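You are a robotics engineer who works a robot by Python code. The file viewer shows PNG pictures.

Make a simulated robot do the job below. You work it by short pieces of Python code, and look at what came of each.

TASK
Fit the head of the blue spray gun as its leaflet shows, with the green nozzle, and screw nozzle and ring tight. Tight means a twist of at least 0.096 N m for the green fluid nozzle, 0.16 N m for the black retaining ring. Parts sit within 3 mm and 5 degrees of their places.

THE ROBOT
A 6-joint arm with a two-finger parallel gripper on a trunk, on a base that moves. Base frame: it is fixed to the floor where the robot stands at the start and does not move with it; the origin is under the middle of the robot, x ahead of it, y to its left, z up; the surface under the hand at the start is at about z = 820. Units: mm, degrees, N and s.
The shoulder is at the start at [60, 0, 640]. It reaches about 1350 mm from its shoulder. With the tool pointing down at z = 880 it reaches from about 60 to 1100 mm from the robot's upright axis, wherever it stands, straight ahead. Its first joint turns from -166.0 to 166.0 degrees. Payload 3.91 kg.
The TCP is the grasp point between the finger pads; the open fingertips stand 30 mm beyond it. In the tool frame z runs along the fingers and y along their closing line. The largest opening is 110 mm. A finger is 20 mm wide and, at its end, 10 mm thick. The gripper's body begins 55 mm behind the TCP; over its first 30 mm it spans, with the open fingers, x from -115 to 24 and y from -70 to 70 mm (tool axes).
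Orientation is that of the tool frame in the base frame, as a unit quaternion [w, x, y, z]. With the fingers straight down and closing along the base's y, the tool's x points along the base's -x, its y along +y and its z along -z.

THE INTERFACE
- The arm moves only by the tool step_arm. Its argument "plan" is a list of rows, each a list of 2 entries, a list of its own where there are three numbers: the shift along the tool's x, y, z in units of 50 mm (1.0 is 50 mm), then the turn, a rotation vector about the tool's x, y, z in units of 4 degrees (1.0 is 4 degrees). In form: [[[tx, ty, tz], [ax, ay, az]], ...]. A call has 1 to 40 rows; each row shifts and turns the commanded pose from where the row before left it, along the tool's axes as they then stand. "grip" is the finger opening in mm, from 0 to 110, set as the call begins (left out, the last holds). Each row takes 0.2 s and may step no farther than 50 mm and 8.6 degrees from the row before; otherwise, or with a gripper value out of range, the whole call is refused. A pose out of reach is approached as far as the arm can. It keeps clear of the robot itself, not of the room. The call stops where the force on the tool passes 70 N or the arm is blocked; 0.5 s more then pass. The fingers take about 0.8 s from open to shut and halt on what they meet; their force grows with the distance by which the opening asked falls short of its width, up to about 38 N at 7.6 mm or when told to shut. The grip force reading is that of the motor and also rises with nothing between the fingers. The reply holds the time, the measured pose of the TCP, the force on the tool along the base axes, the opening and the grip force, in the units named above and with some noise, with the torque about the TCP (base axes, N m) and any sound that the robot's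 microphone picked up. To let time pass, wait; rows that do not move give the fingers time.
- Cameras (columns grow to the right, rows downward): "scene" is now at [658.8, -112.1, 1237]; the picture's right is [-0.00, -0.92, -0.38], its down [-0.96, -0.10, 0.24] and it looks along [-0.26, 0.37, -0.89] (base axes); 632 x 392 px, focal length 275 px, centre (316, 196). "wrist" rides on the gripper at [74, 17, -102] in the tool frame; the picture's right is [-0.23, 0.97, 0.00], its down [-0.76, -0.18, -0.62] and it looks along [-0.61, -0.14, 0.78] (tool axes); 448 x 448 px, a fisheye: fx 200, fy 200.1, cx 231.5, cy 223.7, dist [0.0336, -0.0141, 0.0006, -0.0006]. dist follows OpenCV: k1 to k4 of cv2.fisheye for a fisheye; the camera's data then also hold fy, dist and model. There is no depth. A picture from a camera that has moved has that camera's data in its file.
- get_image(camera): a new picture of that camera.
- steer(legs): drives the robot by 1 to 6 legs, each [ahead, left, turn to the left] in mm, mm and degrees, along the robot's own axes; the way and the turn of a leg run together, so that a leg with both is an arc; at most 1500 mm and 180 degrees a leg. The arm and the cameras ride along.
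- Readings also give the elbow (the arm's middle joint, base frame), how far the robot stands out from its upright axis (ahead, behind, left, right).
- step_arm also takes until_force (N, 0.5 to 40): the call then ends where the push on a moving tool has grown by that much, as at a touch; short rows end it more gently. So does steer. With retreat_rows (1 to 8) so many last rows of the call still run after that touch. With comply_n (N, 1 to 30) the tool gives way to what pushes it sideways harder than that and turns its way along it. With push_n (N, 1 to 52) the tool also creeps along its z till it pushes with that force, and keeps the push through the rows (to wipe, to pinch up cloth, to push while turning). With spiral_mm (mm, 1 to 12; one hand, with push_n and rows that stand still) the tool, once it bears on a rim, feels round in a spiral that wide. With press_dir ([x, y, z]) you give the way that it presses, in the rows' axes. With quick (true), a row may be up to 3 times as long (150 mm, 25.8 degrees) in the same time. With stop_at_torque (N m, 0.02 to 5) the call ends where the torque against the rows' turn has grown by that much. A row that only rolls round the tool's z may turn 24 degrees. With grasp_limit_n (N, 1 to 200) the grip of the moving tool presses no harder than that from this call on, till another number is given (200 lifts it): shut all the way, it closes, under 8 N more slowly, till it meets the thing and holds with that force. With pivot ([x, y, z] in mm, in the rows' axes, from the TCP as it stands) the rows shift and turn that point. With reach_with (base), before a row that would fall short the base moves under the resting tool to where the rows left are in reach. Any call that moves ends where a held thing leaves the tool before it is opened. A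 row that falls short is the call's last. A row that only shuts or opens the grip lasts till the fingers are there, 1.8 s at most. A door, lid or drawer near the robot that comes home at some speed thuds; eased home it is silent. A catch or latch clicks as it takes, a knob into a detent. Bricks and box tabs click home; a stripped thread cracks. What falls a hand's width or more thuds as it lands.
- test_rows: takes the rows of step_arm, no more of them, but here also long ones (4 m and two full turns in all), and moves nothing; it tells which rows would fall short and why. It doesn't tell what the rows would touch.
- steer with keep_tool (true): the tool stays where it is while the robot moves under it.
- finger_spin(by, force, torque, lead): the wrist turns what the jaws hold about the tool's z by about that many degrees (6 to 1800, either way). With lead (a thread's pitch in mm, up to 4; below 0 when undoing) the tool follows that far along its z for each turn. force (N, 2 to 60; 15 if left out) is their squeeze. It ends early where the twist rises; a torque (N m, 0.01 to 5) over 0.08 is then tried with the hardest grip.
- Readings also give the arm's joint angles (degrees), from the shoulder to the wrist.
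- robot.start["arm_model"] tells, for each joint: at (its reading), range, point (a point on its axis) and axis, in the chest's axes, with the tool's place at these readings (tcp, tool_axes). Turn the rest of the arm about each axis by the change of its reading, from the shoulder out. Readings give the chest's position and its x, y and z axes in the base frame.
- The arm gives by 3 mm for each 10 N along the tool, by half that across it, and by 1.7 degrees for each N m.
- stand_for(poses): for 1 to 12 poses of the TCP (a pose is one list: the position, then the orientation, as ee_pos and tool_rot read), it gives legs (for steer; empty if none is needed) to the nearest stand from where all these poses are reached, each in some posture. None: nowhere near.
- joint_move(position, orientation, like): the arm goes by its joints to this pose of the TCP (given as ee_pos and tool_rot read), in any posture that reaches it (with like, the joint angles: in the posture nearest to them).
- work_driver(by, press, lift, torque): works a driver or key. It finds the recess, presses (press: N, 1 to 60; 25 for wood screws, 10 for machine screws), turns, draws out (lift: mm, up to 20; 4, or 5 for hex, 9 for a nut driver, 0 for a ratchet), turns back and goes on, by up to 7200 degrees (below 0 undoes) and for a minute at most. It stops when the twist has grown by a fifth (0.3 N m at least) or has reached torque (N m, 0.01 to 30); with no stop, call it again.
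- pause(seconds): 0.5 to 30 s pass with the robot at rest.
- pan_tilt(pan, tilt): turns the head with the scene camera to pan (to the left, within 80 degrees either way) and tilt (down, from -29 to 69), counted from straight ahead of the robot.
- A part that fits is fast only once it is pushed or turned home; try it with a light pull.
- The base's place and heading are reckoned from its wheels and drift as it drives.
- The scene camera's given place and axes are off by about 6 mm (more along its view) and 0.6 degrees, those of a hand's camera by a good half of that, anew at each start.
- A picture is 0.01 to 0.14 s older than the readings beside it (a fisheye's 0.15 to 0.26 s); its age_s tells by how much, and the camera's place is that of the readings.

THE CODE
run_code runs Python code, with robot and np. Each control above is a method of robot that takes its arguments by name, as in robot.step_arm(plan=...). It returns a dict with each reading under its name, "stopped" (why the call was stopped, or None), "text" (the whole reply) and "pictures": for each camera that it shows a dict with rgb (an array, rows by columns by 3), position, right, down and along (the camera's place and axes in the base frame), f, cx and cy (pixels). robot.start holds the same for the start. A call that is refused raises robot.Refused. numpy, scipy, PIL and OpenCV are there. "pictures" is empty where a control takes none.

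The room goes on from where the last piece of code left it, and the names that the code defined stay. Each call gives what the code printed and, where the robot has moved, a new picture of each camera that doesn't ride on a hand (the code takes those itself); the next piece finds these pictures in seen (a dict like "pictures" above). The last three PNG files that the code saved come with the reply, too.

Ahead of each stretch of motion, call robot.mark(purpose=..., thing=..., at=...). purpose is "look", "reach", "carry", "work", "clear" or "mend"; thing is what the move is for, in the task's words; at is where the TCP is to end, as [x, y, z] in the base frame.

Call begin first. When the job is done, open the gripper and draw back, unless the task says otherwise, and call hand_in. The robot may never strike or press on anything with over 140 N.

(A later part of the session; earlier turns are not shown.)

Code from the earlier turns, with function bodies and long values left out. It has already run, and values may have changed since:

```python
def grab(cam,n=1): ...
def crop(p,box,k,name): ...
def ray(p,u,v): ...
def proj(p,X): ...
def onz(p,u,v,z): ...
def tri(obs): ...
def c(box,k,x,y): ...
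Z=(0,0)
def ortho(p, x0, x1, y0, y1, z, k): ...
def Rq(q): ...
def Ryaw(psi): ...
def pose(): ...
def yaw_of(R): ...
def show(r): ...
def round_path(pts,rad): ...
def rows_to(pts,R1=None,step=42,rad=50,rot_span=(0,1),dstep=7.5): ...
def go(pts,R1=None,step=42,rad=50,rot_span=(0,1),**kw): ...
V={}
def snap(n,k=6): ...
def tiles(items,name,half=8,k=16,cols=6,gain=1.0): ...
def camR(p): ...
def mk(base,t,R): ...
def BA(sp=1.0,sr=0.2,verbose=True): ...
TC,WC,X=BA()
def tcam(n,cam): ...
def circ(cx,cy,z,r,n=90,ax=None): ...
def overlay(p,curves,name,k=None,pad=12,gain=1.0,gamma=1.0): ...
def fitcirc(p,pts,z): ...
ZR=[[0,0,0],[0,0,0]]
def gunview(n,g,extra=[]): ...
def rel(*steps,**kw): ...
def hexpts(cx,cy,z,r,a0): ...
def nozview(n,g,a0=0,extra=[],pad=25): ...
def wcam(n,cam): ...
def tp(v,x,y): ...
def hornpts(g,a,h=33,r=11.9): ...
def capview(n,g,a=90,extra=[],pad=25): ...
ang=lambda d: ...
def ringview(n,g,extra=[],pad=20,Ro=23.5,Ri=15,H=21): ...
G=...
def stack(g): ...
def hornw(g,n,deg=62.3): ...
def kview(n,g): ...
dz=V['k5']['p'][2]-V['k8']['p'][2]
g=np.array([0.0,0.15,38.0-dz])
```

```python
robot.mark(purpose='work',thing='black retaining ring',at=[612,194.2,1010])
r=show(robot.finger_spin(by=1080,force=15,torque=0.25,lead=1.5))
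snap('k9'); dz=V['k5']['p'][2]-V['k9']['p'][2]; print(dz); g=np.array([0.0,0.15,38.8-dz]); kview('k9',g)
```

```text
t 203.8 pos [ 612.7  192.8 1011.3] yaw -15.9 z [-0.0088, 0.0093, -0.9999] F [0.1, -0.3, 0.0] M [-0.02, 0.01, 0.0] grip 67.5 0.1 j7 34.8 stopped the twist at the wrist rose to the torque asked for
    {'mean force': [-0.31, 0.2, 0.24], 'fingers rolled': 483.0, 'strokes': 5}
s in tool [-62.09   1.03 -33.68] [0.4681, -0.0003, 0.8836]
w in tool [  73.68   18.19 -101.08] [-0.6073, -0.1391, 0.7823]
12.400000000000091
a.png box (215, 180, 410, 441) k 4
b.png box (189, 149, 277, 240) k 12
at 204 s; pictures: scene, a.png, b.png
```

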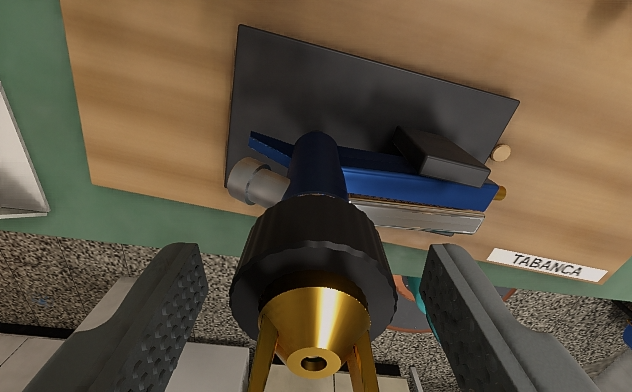

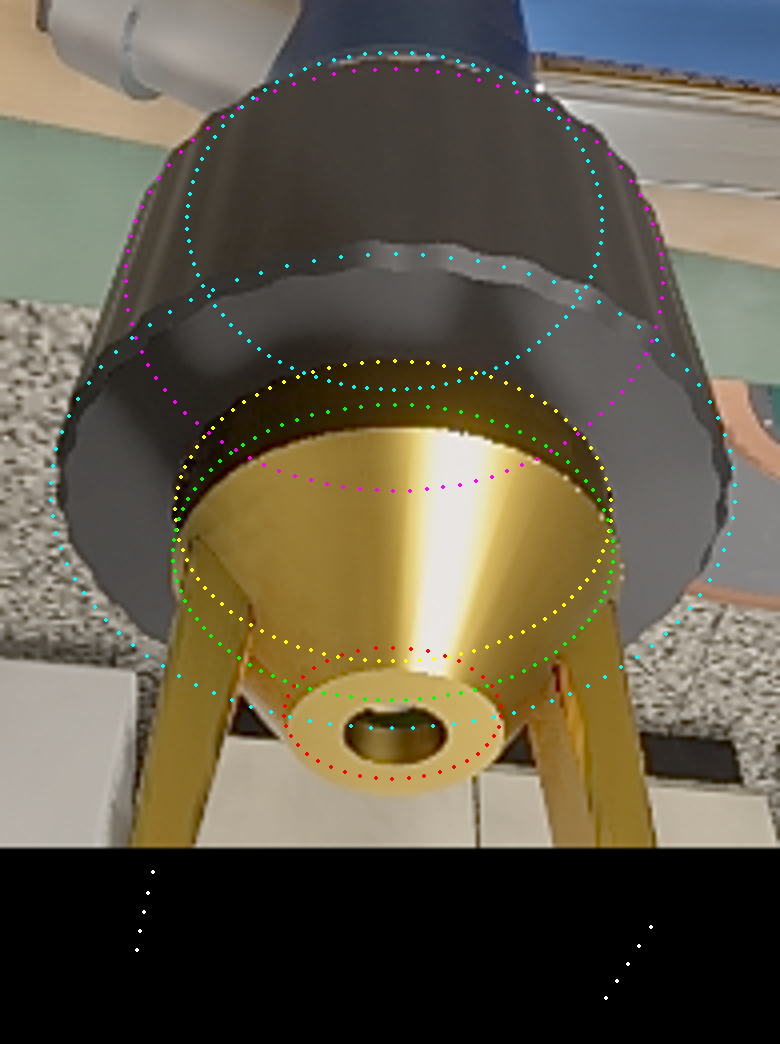

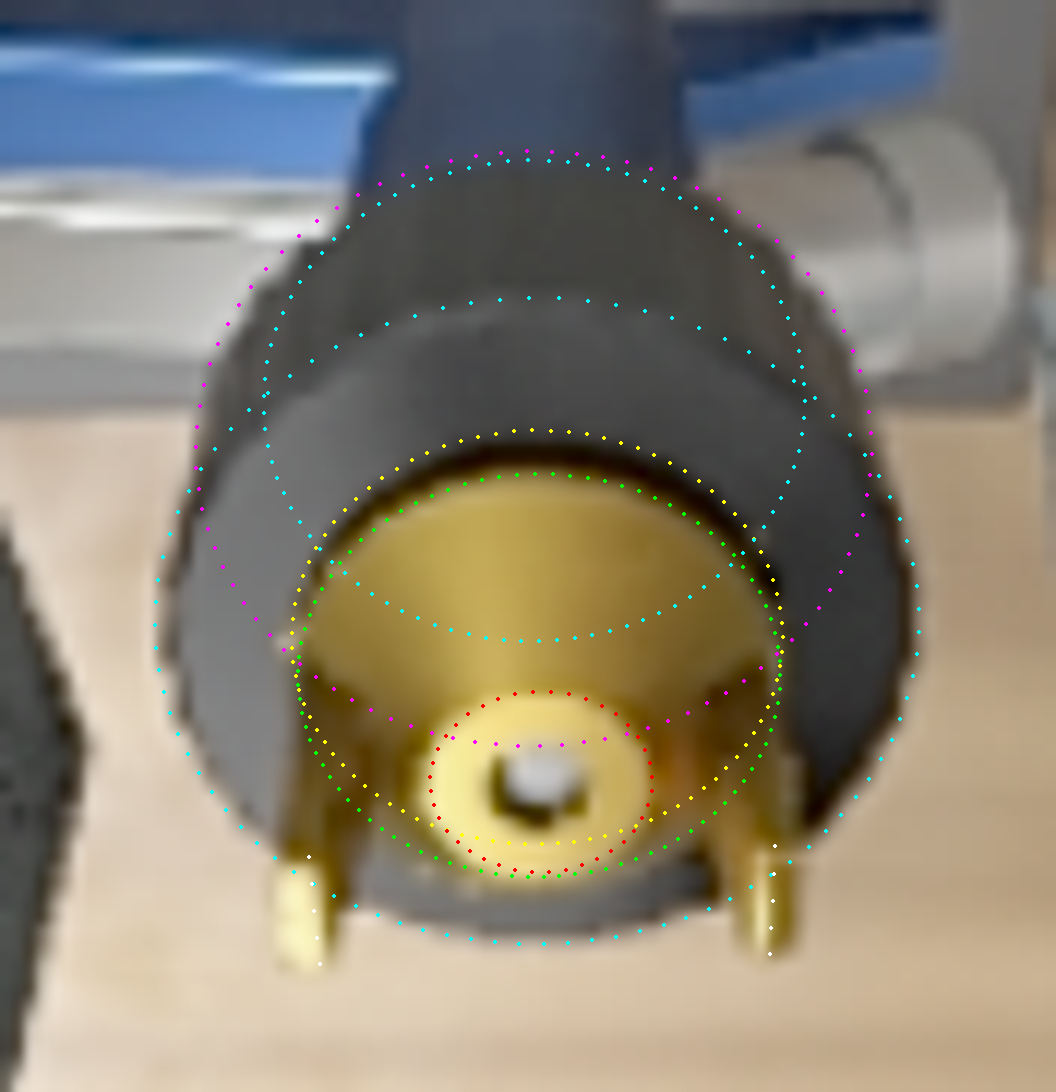

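```python
p,R=pose(); T=p+[0,0,95]
robot.mark(purpose='clear',thing='black retaining ring',at=T.tolist())
show(robot.step_arm(plan=rows_to([T],step=25)+[ZR]))
snap('f'); p,R=pose(); g=R.inv().apply(G-p); print(g)
cv=[circ(g[0],g[1],g[2]-3.2-6.3,22.3),circ(g[0],g[1],g[2]-15.2,13.8),circ(g[0],g[1],g[2]-24.7,6,30),hornw(g,'f',61.25)]
overlay(tcam('f','s'),cv,'c.png',gamma=.7,pad=15)
```

```text
t 205.6 pos [ 615.2  193.7 1106.5] yaw -15.7 z [-0.0085, 0.0113, -0.9999] F [-0.1, 1.0, 0.0] M [0.01, -0.01, 0.0] grip 67.5 0.0 j7 34.7 stopped None
    {"joints allow a turn about the tool's z of": [130.0, -200.0]}
s in tool [-61.02  -0.8  -33.6 ] [0.4674, -0.0014, 0.884]
w in tool [  73.76   16.66 -101.34] [-0.6083, -0.1412, 0.781]
[  1.7   -1.26 120.22]
c.png box (262, 118, 369, 220) k 10
at 206 s; pictures: scene, a.png, b.png, c.png
```

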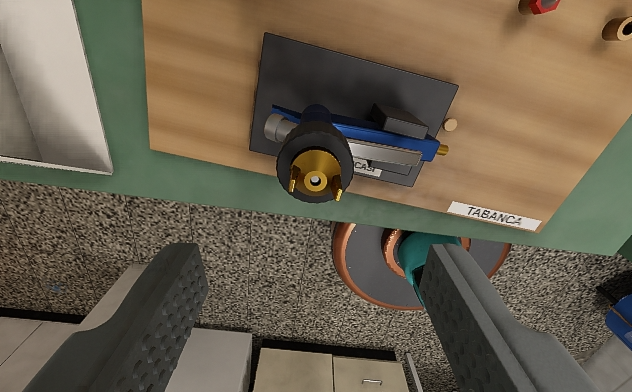

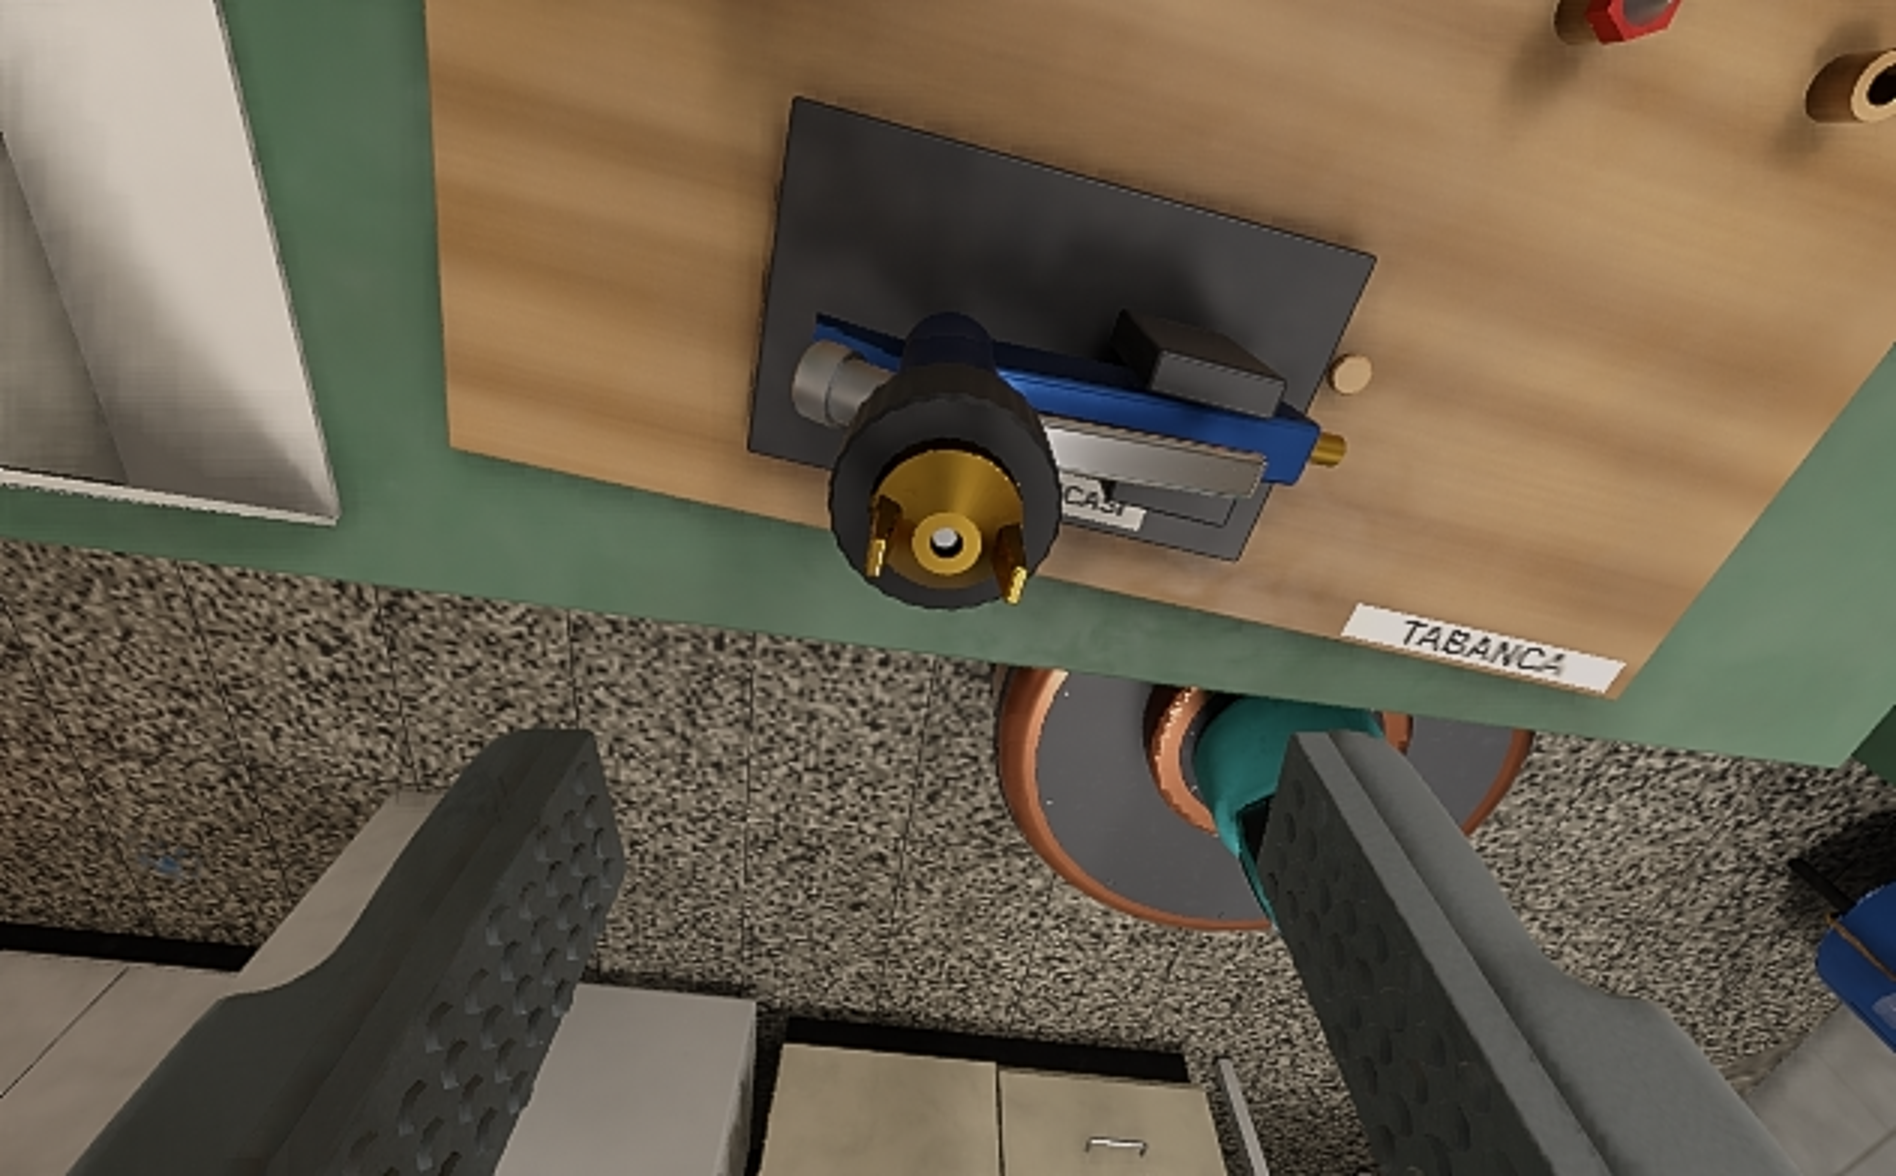

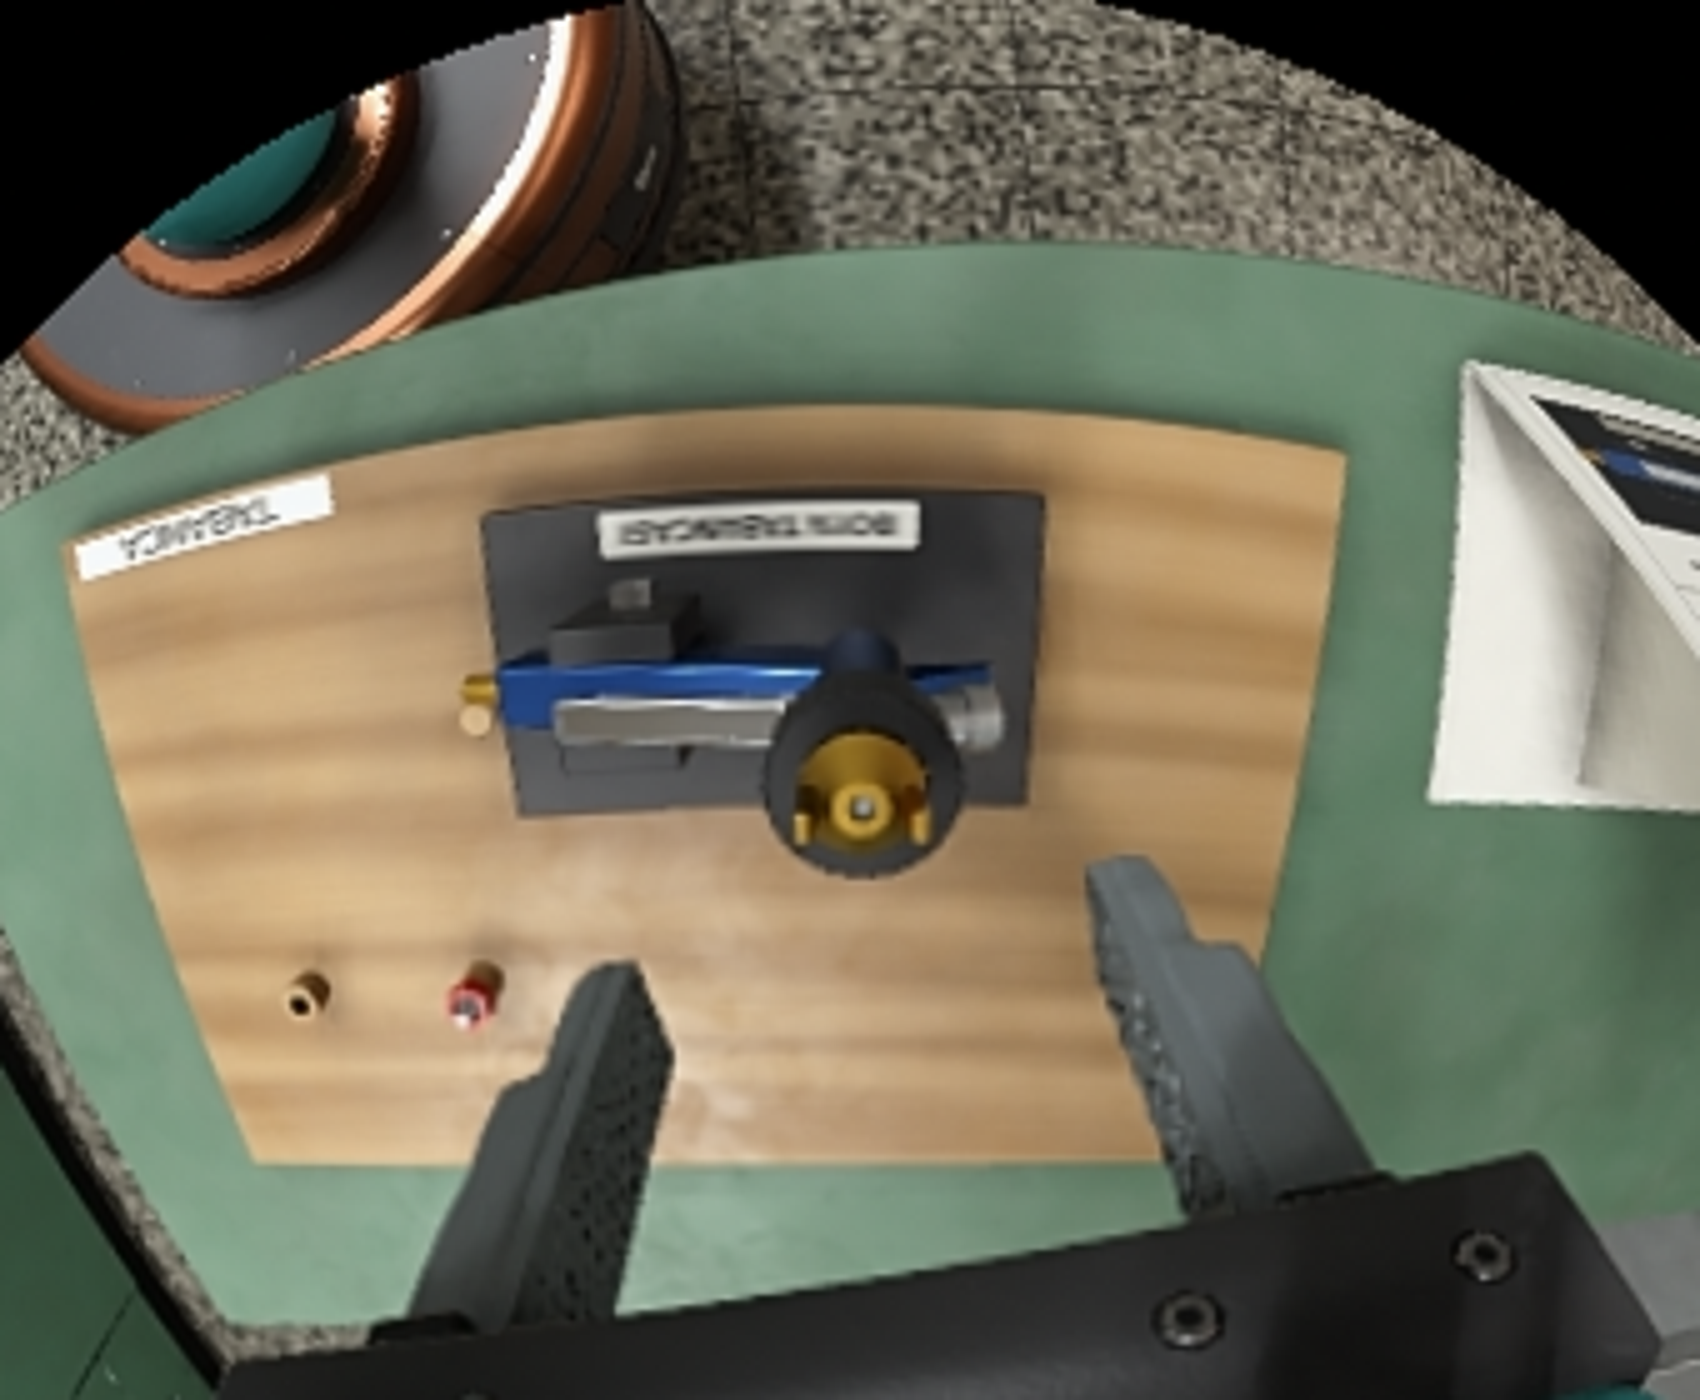

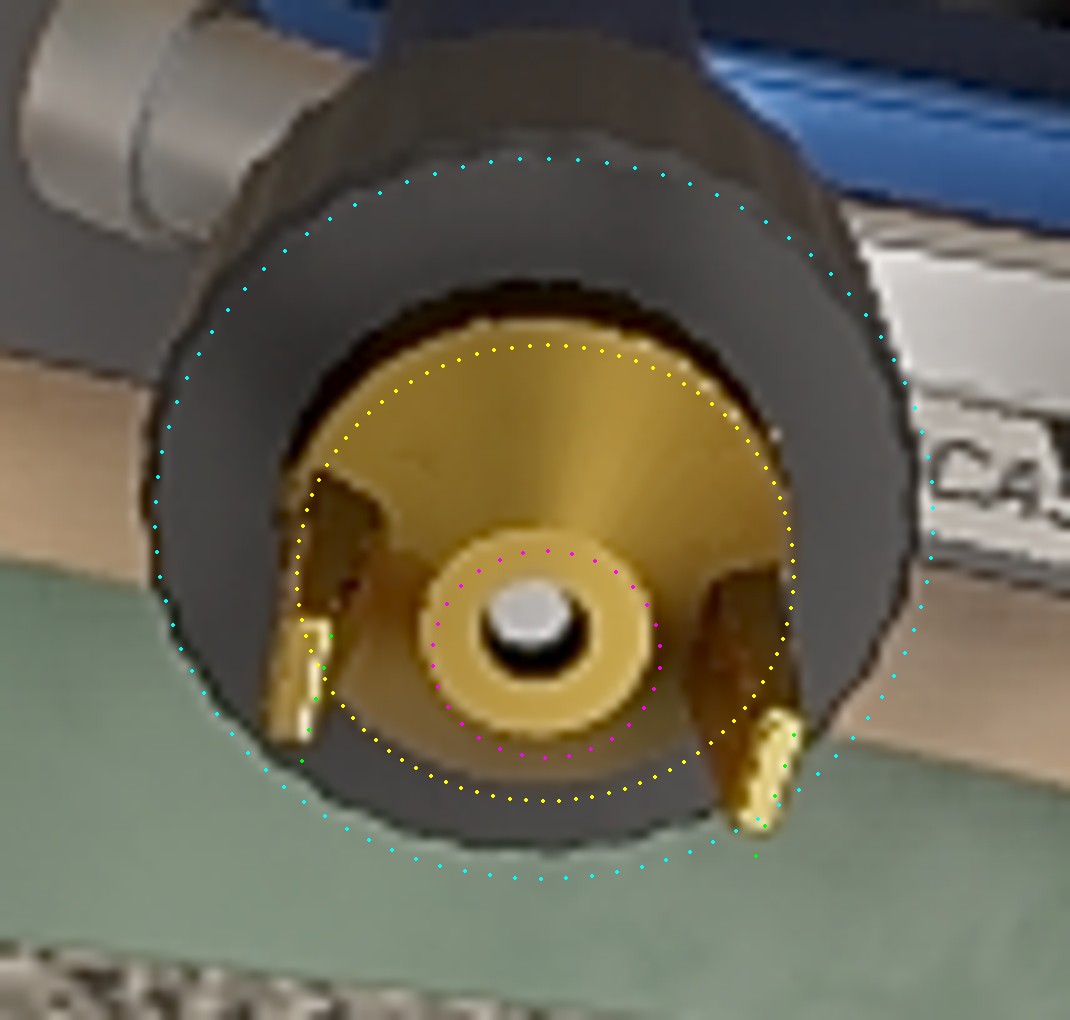

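```python
ws=wcam('f','s')
print('horns',ang(onz(ws,*c((262,118),10,299,680),1021.5)-onz(ws,*c((262,118),10,768,771),1021.5)))
a=onz(ws,*c(Z,3,794,98),841); b=onz(ws,*c(Z,3,1376,258),841); print('stand',ang(a-b),a-X['pl2'],b-X['pl1'])
```

```text
horns 62.57935235048134
stand 61.22837087216988 [ 1.5   0.08 -0.05] [ 0.86 -0.53  0.12]
at 206 s; pictures: none, as the robot has not moved
```

Request:
hand_in()

```text
Handed in.
```

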